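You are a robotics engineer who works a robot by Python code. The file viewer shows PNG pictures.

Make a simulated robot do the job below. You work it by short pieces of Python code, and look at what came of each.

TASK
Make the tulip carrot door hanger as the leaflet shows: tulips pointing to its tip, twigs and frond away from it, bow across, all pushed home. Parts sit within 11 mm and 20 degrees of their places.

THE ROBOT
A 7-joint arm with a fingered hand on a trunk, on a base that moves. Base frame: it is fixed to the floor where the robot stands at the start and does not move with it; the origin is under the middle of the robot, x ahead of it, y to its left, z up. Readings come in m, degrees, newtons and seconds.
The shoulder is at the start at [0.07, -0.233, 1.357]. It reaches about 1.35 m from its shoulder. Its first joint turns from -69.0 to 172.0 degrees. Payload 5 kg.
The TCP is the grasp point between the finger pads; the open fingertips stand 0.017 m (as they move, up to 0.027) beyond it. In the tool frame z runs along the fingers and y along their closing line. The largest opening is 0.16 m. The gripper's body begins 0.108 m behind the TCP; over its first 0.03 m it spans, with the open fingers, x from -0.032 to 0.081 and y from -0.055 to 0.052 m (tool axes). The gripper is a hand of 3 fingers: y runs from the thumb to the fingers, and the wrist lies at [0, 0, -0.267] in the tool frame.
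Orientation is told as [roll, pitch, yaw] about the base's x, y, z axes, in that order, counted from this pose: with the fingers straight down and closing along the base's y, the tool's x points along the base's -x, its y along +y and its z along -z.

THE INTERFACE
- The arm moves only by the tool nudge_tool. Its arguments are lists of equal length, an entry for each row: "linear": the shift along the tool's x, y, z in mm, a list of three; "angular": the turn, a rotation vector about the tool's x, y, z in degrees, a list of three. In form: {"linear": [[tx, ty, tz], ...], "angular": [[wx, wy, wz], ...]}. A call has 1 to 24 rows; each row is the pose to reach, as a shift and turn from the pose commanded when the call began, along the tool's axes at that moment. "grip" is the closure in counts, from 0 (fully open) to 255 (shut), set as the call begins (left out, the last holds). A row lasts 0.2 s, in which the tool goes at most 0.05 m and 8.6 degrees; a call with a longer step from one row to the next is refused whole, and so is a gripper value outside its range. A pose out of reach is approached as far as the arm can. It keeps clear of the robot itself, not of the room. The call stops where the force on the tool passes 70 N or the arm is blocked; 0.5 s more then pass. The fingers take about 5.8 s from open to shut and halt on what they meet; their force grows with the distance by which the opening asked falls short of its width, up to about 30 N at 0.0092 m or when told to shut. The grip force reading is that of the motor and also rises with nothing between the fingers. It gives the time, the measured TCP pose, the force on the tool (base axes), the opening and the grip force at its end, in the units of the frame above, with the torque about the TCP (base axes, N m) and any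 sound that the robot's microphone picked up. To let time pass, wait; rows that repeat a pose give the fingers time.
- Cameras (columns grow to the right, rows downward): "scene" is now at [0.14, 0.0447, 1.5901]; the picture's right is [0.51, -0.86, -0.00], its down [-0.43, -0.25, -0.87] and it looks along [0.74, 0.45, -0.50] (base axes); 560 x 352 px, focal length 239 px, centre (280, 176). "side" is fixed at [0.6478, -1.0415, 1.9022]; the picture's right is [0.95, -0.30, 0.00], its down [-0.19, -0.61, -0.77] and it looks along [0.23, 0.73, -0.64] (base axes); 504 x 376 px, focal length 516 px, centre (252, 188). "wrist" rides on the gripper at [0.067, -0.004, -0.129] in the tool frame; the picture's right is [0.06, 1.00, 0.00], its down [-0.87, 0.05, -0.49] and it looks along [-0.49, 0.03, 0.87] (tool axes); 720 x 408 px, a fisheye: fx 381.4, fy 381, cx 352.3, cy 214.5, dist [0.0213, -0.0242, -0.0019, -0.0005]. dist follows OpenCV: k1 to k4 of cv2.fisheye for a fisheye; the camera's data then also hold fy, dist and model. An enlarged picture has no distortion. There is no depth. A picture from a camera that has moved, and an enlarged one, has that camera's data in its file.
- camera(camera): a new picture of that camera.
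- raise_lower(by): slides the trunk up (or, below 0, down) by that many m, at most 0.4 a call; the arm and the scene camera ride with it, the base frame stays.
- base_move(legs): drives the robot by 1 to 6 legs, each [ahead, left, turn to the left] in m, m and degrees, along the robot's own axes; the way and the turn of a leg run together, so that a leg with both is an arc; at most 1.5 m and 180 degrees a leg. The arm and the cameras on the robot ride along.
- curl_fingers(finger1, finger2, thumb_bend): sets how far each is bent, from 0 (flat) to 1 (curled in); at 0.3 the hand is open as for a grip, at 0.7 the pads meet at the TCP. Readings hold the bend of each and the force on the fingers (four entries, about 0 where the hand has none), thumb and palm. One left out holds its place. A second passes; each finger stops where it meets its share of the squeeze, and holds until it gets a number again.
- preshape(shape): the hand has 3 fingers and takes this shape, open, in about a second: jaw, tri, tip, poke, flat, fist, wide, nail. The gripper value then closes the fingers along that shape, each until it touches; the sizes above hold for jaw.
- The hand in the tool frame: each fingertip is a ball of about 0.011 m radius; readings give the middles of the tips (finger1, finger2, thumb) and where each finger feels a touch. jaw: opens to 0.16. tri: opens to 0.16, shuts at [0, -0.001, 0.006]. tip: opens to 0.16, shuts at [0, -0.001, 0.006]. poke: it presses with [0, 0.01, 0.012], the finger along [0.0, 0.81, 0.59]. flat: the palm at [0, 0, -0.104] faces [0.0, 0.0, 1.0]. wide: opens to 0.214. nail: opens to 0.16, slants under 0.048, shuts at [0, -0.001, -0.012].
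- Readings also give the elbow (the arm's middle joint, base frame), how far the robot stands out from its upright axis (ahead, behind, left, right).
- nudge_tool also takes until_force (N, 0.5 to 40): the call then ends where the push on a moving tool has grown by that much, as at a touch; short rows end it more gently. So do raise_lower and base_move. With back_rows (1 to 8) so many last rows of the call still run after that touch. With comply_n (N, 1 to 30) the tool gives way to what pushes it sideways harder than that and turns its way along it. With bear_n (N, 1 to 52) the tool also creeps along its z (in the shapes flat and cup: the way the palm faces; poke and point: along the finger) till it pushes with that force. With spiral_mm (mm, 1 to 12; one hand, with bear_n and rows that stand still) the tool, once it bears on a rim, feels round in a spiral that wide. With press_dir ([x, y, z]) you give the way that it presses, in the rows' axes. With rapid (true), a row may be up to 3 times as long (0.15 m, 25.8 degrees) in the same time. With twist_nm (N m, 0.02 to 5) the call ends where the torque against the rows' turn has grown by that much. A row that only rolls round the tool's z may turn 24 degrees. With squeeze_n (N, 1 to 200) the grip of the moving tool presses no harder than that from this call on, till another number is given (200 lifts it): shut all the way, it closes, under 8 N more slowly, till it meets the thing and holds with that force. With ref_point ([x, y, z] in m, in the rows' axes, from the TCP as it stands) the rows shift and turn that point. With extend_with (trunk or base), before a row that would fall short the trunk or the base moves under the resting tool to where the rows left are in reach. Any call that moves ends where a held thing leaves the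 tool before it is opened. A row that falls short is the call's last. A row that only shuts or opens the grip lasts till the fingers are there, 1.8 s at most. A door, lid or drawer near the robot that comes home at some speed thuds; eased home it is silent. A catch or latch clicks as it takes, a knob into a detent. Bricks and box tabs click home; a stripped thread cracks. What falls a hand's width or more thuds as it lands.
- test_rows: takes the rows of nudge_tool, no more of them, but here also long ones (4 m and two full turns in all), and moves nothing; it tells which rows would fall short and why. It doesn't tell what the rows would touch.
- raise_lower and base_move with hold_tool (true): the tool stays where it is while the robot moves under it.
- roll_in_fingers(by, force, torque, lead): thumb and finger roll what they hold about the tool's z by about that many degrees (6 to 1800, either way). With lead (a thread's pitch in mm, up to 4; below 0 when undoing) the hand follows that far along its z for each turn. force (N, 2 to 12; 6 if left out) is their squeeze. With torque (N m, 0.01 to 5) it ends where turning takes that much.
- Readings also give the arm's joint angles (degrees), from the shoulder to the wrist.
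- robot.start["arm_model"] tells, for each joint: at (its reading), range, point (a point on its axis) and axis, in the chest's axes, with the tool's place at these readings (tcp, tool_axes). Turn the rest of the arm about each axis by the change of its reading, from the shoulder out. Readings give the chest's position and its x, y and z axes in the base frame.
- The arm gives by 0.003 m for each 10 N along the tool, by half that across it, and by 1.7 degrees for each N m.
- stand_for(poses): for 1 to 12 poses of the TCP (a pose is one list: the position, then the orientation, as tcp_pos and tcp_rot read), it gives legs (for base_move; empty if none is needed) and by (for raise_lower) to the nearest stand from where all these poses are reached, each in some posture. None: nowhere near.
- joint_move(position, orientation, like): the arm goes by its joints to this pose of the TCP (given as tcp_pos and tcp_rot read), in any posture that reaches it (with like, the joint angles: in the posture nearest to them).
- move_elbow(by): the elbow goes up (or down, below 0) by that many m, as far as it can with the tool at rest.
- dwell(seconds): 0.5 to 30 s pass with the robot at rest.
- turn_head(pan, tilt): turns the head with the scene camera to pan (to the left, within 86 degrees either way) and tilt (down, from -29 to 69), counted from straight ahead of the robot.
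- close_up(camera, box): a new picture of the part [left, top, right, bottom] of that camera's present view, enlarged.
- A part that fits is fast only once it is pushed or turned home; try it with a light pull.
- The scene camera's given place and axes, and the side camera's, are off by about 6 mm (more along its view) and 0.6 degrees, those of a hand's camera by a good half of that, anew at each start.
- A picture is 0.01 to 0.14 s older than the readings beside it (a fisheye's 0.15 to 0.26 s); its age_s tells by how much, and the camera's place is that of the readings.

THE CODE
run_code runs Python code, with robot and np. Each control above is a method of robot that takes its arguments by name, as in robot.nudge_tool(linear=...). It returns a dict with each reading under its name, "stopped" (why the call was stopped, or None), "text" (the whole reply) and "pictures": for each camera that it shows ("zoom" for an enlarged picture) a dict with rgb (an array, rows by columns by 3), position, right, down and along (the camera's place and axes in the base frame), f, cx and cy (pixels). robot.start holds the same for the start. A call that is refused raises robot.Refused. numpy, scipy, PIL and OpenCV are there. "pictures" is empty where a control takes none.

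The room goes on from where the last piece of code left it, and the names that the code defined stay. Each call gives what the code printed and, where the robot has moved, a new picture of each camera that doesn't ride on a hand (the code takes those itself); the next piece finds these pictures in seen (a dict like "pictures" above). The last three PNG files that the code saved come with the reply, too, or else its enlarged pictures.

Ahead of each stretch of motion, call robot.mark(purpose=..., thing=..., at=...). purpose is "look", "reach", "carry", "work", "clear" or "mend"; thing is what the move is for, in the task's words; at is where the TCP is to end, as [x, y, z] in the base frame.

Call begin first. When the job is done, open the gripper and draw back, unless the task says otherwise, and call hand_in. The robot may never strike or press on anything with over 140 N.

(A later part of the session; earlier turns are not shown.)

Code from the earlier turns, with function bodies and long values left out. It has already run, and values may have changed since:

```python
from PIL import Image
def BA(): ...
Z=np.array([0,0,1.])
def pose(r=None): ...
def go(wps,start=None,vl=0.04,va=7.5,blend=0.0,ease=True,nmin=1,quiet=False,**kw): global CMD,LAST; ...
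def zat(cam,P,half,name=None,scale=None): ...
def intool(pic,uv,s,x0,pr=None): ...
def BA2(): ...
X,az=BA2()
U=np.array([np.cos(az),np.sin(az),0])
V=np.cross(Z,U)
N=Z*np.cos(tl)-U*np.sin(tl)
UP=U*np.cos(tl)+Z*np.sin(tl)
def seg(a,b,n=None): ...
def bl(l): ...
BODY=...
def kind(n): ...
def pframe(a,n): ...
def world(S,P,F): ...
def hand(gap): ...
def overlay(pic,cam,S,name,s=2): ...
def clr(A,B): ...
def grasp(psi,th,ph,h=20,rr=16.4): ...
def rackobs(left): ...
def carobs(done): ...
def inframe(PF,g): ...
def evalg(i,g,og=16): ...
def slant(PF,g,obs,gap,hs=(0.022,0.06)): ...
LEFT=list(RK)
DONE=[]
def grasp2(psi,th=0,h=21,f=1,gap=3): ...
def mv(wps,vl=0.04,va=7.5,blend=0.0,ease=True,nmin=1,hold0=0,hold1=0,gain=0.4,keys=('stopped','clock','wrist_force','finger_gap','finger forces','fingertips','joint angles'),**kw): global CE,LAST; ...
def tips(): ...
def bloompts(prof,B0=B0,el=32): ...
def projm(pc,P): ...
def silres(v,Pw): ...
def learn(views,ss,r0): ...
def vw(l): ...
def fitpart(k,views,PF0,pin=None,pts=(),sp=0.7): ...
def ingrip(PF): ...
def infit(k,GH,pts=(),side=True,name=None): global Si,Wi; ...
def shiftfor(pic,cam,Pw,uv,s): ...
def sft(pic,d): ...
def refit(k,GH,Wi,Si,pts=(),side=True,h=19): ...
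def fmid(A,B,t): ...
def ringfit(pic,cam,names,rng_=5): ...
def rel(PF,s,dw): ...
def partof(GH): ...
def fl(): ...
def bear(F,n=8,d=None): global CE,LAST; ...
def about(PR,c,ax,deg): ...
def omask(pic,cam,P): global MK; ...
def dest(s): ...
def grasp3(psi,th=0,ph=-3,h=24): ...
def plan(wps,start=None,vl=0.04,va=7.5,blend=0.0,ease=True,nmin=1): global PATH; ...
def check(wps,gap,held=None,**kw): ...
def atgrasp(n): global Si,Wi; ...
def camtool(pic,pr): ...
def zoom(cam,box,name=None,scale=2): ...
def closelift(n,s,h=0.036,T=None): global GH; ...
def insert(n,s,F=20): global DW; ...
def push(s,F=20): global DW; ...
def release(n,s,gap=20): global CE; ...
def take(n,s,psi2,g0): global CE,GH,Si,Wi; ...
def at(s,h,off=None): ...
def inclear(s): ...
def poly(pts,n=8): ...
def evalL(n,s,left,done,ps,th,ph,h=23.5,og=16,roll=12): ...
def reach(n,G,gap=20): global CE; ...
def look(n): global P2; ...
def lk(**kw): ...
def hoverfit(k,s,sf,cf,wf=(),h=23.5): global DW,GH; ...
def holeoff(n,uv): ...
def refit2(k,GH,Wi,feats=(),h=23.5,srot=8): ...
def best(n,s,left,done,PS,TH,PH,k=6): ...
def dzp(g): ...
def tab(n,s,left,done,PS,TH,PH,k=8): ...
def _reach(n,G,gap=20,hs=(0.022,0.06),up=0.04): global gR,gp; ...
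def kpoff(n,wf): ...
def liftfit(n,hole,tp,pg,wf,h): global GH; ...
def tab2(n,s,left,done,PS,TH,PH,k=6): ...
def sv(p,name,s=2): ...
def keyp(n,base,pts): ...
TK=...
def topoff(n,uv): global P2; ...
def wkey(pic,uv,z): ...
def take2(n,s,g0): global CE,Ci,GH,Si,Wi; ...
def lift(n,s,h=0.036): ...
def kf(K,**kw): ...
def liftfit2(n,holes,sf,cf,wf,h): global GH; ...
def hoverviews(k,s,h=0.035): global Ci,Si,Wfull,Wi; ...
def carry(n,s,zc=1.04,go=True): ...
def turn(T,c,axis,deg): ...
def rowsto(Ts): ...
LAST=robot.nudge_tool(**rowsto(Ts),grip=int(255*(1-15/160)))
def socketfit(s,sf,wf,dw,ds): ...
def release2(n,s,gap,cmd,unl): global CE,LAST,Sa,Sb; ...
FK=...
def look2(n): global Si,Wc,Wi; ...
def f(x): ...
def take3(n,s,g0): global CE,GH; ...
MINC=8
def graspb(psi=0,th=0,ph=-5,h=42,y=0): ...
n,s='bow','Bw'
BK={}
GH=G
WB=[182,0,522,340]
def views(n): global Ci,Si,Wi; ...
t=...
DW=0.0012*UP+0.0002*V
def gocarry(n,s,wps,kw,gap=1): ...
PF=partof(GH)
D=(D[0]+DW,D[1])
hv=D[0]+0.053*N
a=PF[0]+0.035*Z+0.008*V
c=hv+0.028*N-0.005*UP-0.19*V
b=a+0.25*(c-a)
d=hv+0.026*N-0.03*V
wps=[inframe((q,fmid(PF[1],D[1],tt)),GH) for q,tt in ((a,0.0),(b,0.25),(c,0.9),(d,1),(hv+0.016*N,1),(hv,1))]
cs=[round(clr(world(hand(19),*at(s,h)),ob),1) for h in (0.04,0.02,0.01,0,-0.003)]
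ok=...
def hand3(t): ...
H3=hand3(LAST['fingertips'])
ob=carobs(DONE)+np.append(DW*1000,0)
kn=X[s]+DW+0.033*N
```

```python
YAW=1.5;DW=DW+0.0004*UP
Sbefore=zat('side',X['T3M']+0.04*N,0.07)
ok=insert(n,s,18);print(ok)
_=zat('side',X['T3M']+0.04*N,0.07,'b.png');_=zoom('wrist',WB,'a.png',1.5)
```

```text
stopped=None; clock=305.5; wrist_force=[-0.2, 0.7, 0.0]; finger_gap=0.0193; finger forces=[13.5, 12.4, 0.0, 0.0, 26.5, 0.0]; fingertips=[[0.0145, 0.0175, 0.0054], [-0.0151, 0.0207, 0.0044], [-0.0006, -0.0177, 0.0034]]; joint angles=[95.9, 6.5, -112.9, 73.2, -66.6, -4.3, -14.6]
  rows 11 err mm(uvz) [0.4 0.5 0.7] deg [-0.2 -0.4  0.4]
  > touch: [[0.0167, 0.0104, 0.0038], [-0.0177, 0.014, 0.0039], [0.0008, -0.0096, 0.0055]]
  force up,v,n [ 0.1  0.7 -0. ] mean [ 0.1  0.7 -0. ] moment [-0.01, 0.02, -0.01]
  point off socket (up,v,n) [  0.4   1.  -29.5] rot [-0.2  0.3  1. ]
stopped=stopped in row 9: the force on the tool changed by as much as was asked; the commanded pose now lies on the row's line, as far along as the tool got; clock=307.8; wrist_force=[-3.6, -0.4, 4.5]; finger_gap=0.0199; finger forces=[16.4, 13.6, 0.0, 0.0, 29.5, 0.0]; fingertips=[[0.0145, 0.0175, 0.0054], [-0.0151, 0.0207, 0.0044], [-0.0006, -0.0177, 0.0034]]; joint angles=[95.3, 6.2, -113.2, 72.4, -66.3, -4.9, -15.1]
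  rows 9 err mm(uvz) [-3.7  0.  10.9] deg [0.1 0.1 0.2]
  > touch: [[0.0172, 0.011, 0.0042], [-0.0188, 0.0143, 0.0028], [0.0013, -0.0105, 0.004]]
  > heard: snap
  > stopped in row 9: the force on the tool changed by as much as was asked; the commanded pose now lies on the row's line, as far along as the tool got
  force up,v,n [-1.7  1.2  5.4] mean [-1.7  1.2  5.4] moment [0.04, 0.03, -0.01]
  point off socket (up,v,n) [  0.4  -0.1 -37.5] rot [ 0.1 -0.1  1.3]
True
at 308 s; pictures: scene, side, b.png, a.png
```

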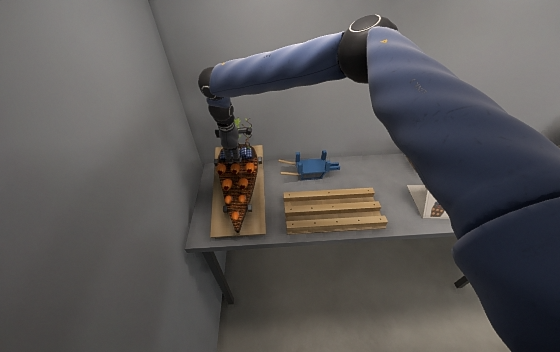

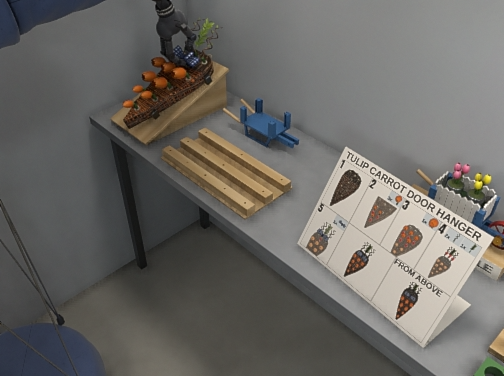

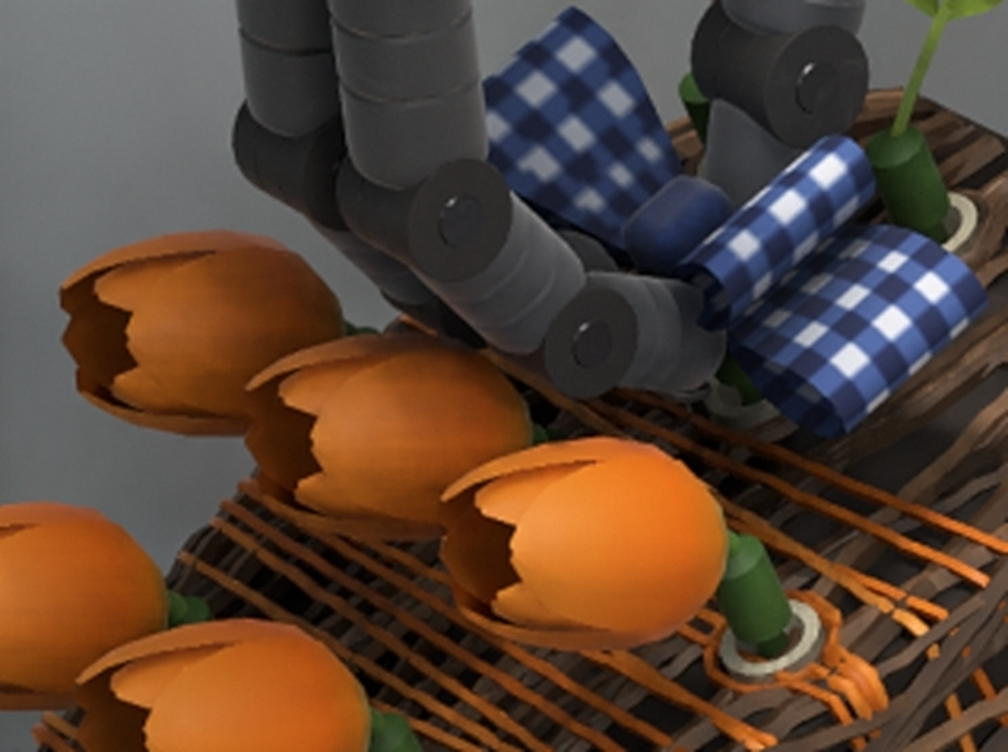

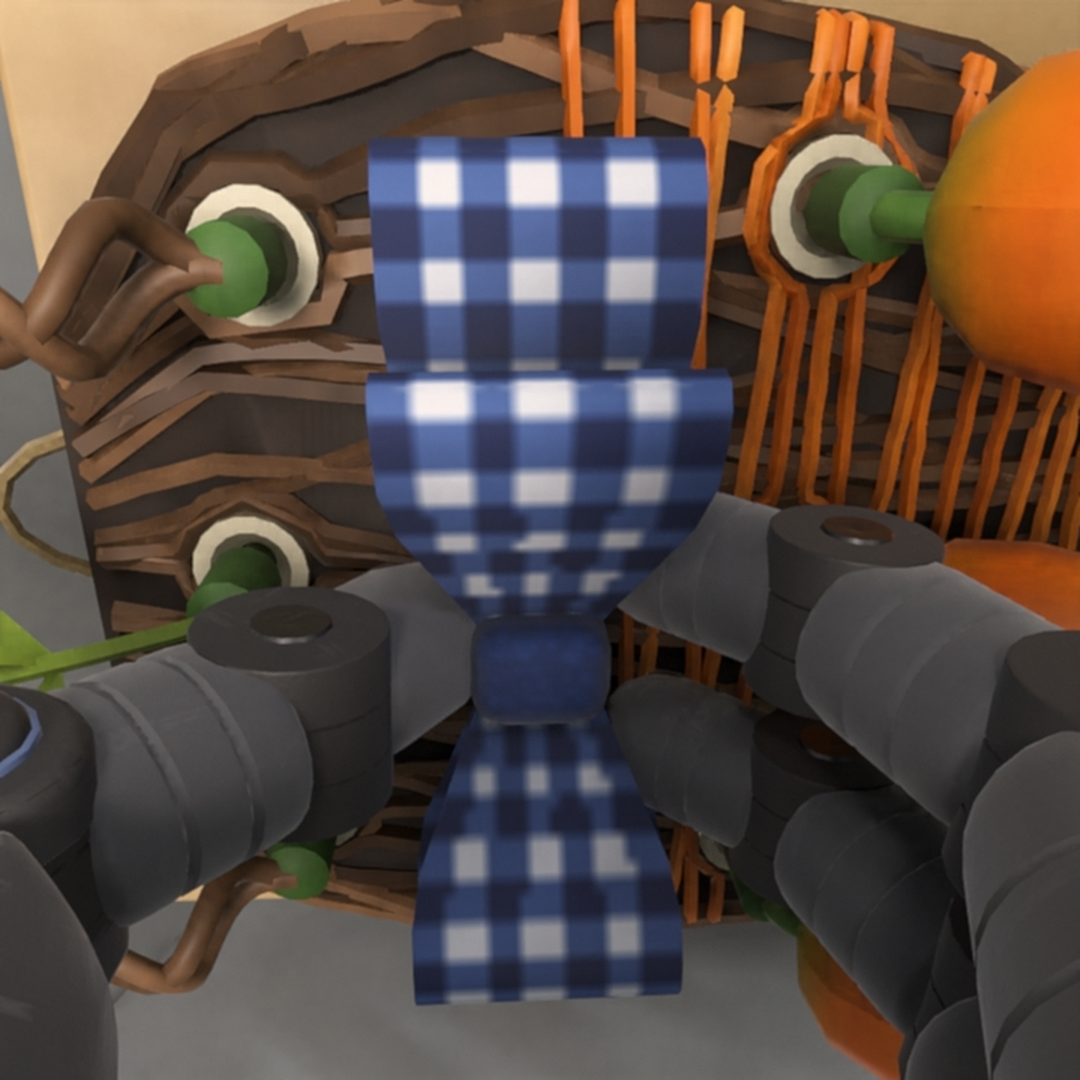

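```python
DONE.append((n,s));p,R=pose();CE=(p-0.0016*N+0.0002*UP,R)
T0=(p+0.0003*N,R);kn=p+R@[0,0,0.004]
def rp(a,h,u=0): T=about(T0,kn,V,a);return (T[0]+h*N+u*UP,T[1])
Ts=[rp(0.3,-0.0008),rp(2.5,-0.0003),rp(5,0),rp(6,0.0003),rp(6,0.003,-0.0003),rp(6,0.008,-0.001)]
print([round(float(clr(world(hand(g_),*T),ob)),1) for g_,T in zip((17,22,27,30,30,30),Ts)])
FIN=1.0*U-0.02*V+1.22*Z
robot.mark(purpose='clear',thing='bow',at=FIN.tolist())
Sa=zat('side',X[s]+0.03*N,0.08)
LAST=robot.nudge_tool(**rowsto(Ts),grip=int(255*(1-30/160)));print([l for l in LAST['text'].split('\n') if l.startswith(('heard','stop','wrist_f','finger','touch'))])
CE=(0.6*Ts[-1][0]+0.4*pose()[0],Ts[-1][1])
if max(LAST['finger forces'])<0.6 and 'pop' not in LAST['text']:
    p,R=CE
    wps=[(p+0.012*N-0.001*UP,R),(p+0.05*N-0.002*UP,R),(p+0.115*N-0.012*UP,R),(FIN,R)]
    kw=dict(vl=[0.006,0.016,0.035,0.045],blend=0.5)
    rows=plan(wps,CE,**kw);print([int(clr(world(hand(min(80,30+5.6*(i+1))),*T),ob)) for i,T in enumerate(PATH)],robot.test_rows(**rows)['text'].split('\n')[0])
    mv(wps,grip=128,**kw)
Sb=zat('side',X[s]+0.03*N,0.08)
Image.fromarray(np.hstack([Sa['rgb'],Sb['rgb']]).astype(np.uint8)).resize((1512,564),Image.LANCZOS).save('c.png')
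Cf=zat('scene',X['T3M']+0.04*N,0.2,'a.png');Sf=zat('side',X['T3M']+0.04*N-0.01*UP,0.21,'b.png')
```

```text
[4.0, 3.5, 3.4, 3.2, 4.2, 6.3]
['wrist_force: [0.1, 0.1, -0.3]', 'finger_gap: 0.03', 'finger forces: [0.0, 0.0, 0.1, 0.0, 0.0, 0.0]', 'fingertips: [[0.0144, 0.0245, 0.0056], [-0.0154, 0.0251, 0.0057], [-0.0002, -0.0263, 0.0052]]']
[6, 7, 10, 17, 29, 51, 77, 95, 106, 123, 148, 178, 195] every row is in reach
stopped=None; clock=313.1; wrist_force=[0.1, -0.2, 0.9]; finger_gap=0.0794; finger forces=[0.0, 0.0, 0.0, 0.1, 0.0, 0.1]; fingertips=[[0.0158, 0.0508, 0.0067], [-0.0152, 0.0518, 0.0061], [0.0002, -0.0513, 0.0056]]; joint angles=[112.5, 28.9, -115.4, 105.8, -71.1, 4.1, -7.6]
  rows 13 err mm(uvz) [ 0.3  0.3 -1.5] deg [ 0.1 -0.   0. ]
at 313 s; pictures: scene, side, c.png, a.png, b.png
```

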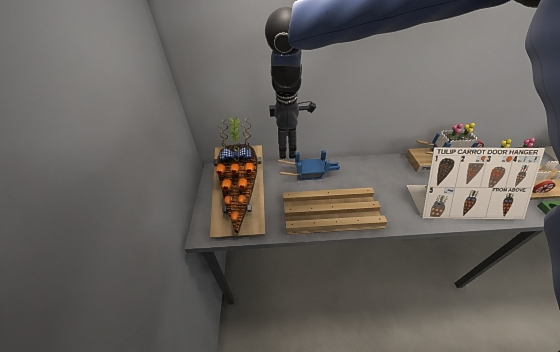

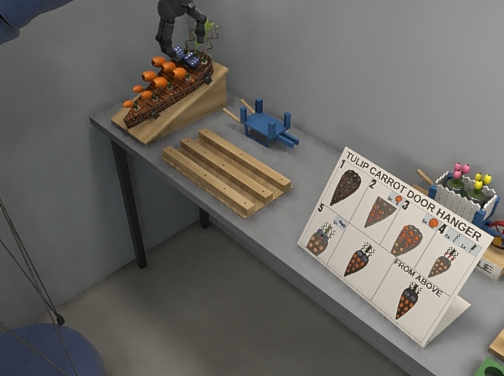

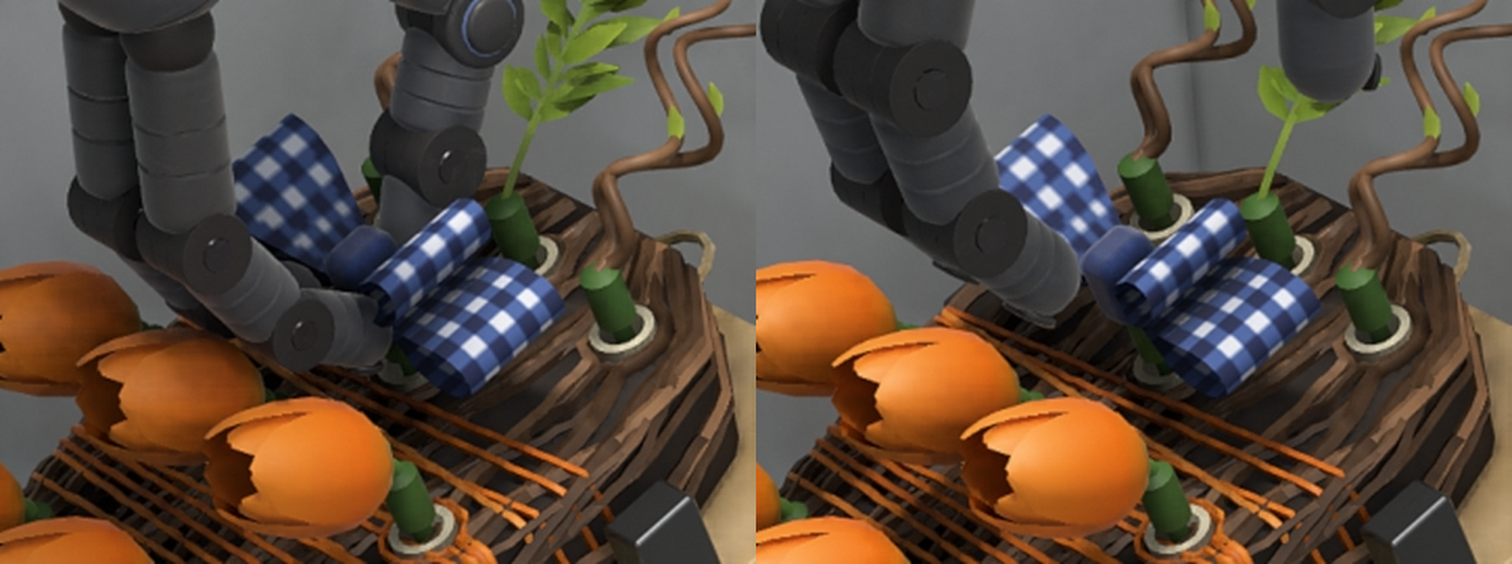

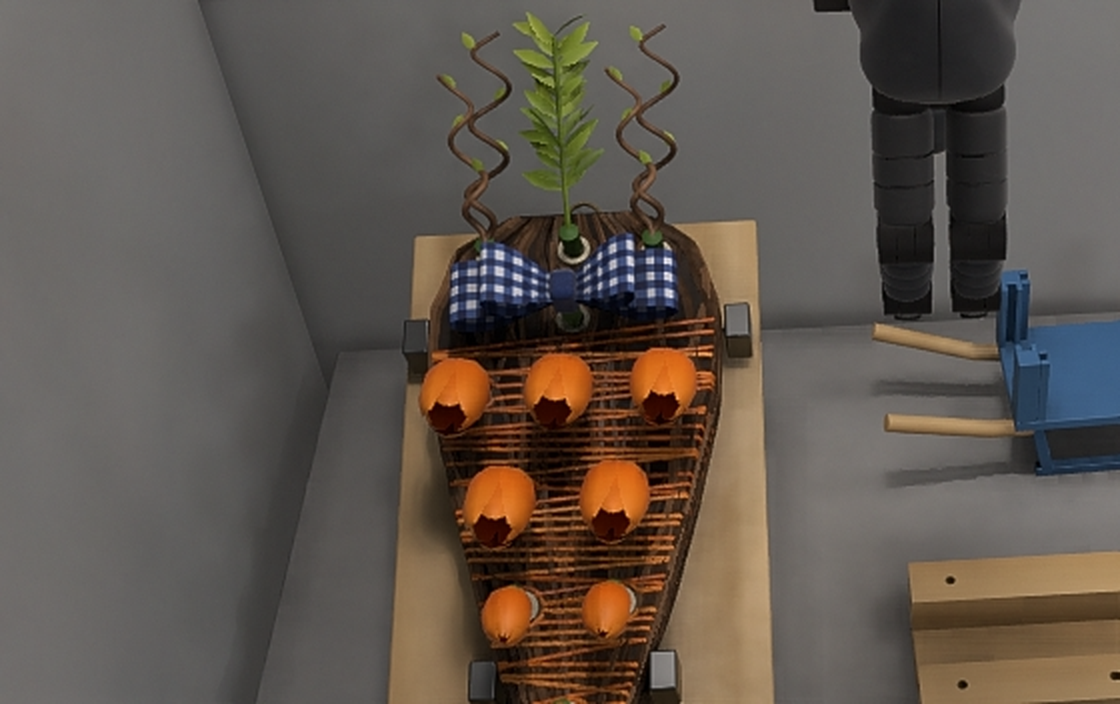

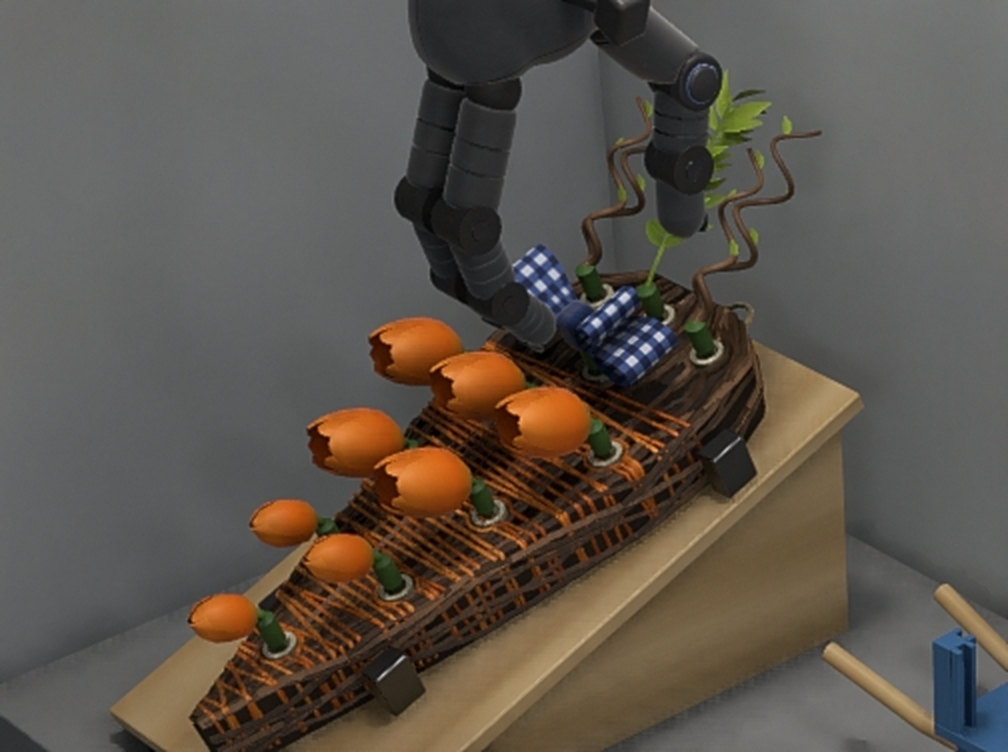

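```python
mods=[]
for n_,s_ in DONE:
    k=kind(n_);K={'tw':TK,'fr':FK,'bow':BK}.get(k)
    S=BODY[k][4:] if K is None else np.array([[*K[q],2.5] for q in {'tw':('long','short','top'),'fr':('far','A','end','top'),'bow':('p1','m1','p3','m3')}[k]])
    mods.append(world(S,dest(s_)[0]+0.0007*V,dest(s_)[1]))
Cf=zat('scene',X['T3M']+0.04*N-0.04*UP,0.245);overlay(Cf,'scene',mods,'a.png',2);overlay(Sf,'side',mods,'b.png',2)
now=robot.camera(camera='side')['pictures']['side']['rgb'];st=robot.start['pictures']['side']['rgb']
Image.fromarray(np.hstack([st,now]).astype(np.uint8)).resize((1512,564),Image.LANCZOS).save('c.png')
```

```text
at 313 s; pictures: a.png, b.png, c.png
```

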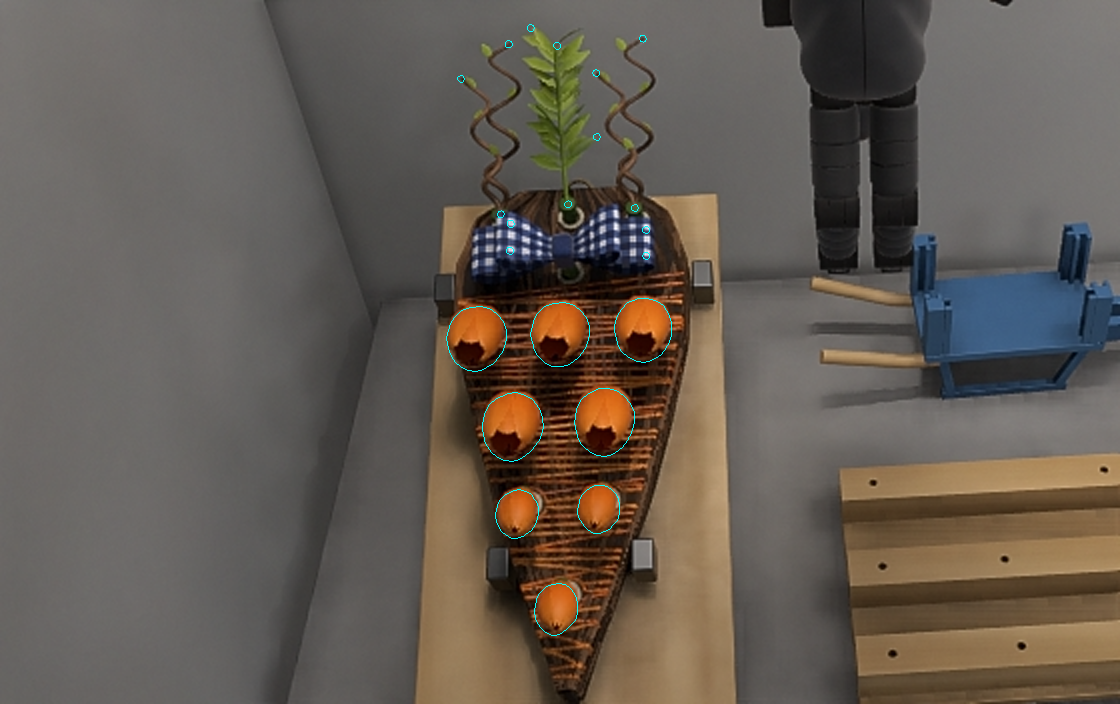

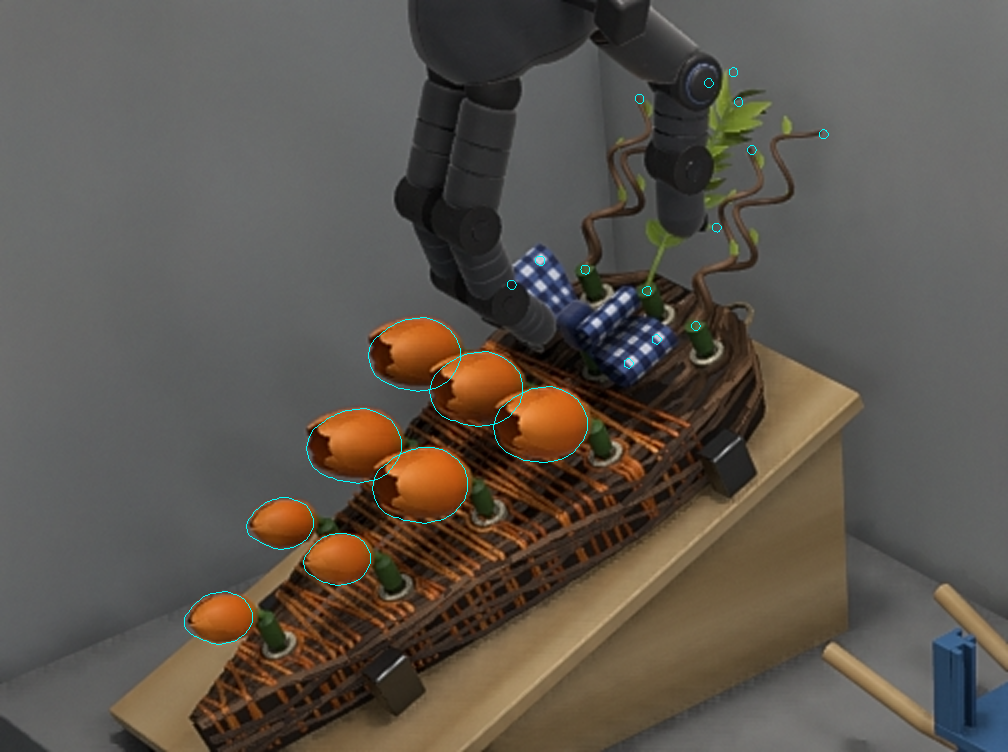

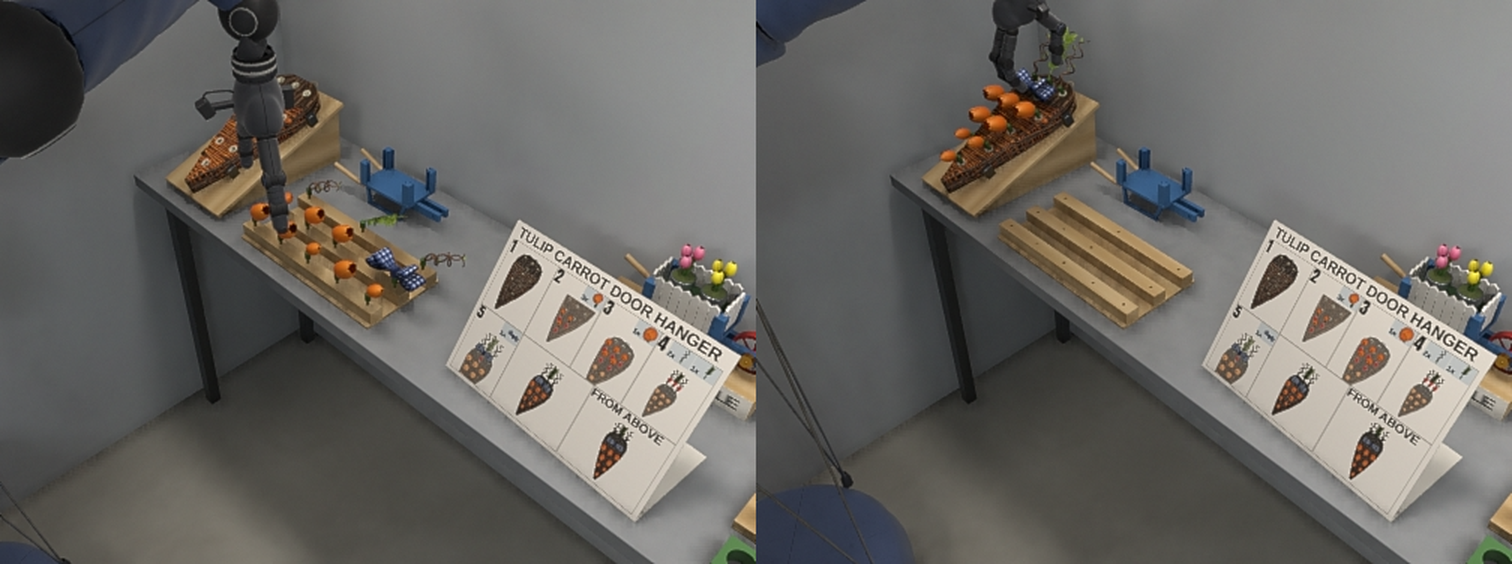

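Request:
hand_in()

```text
Handed in.
```

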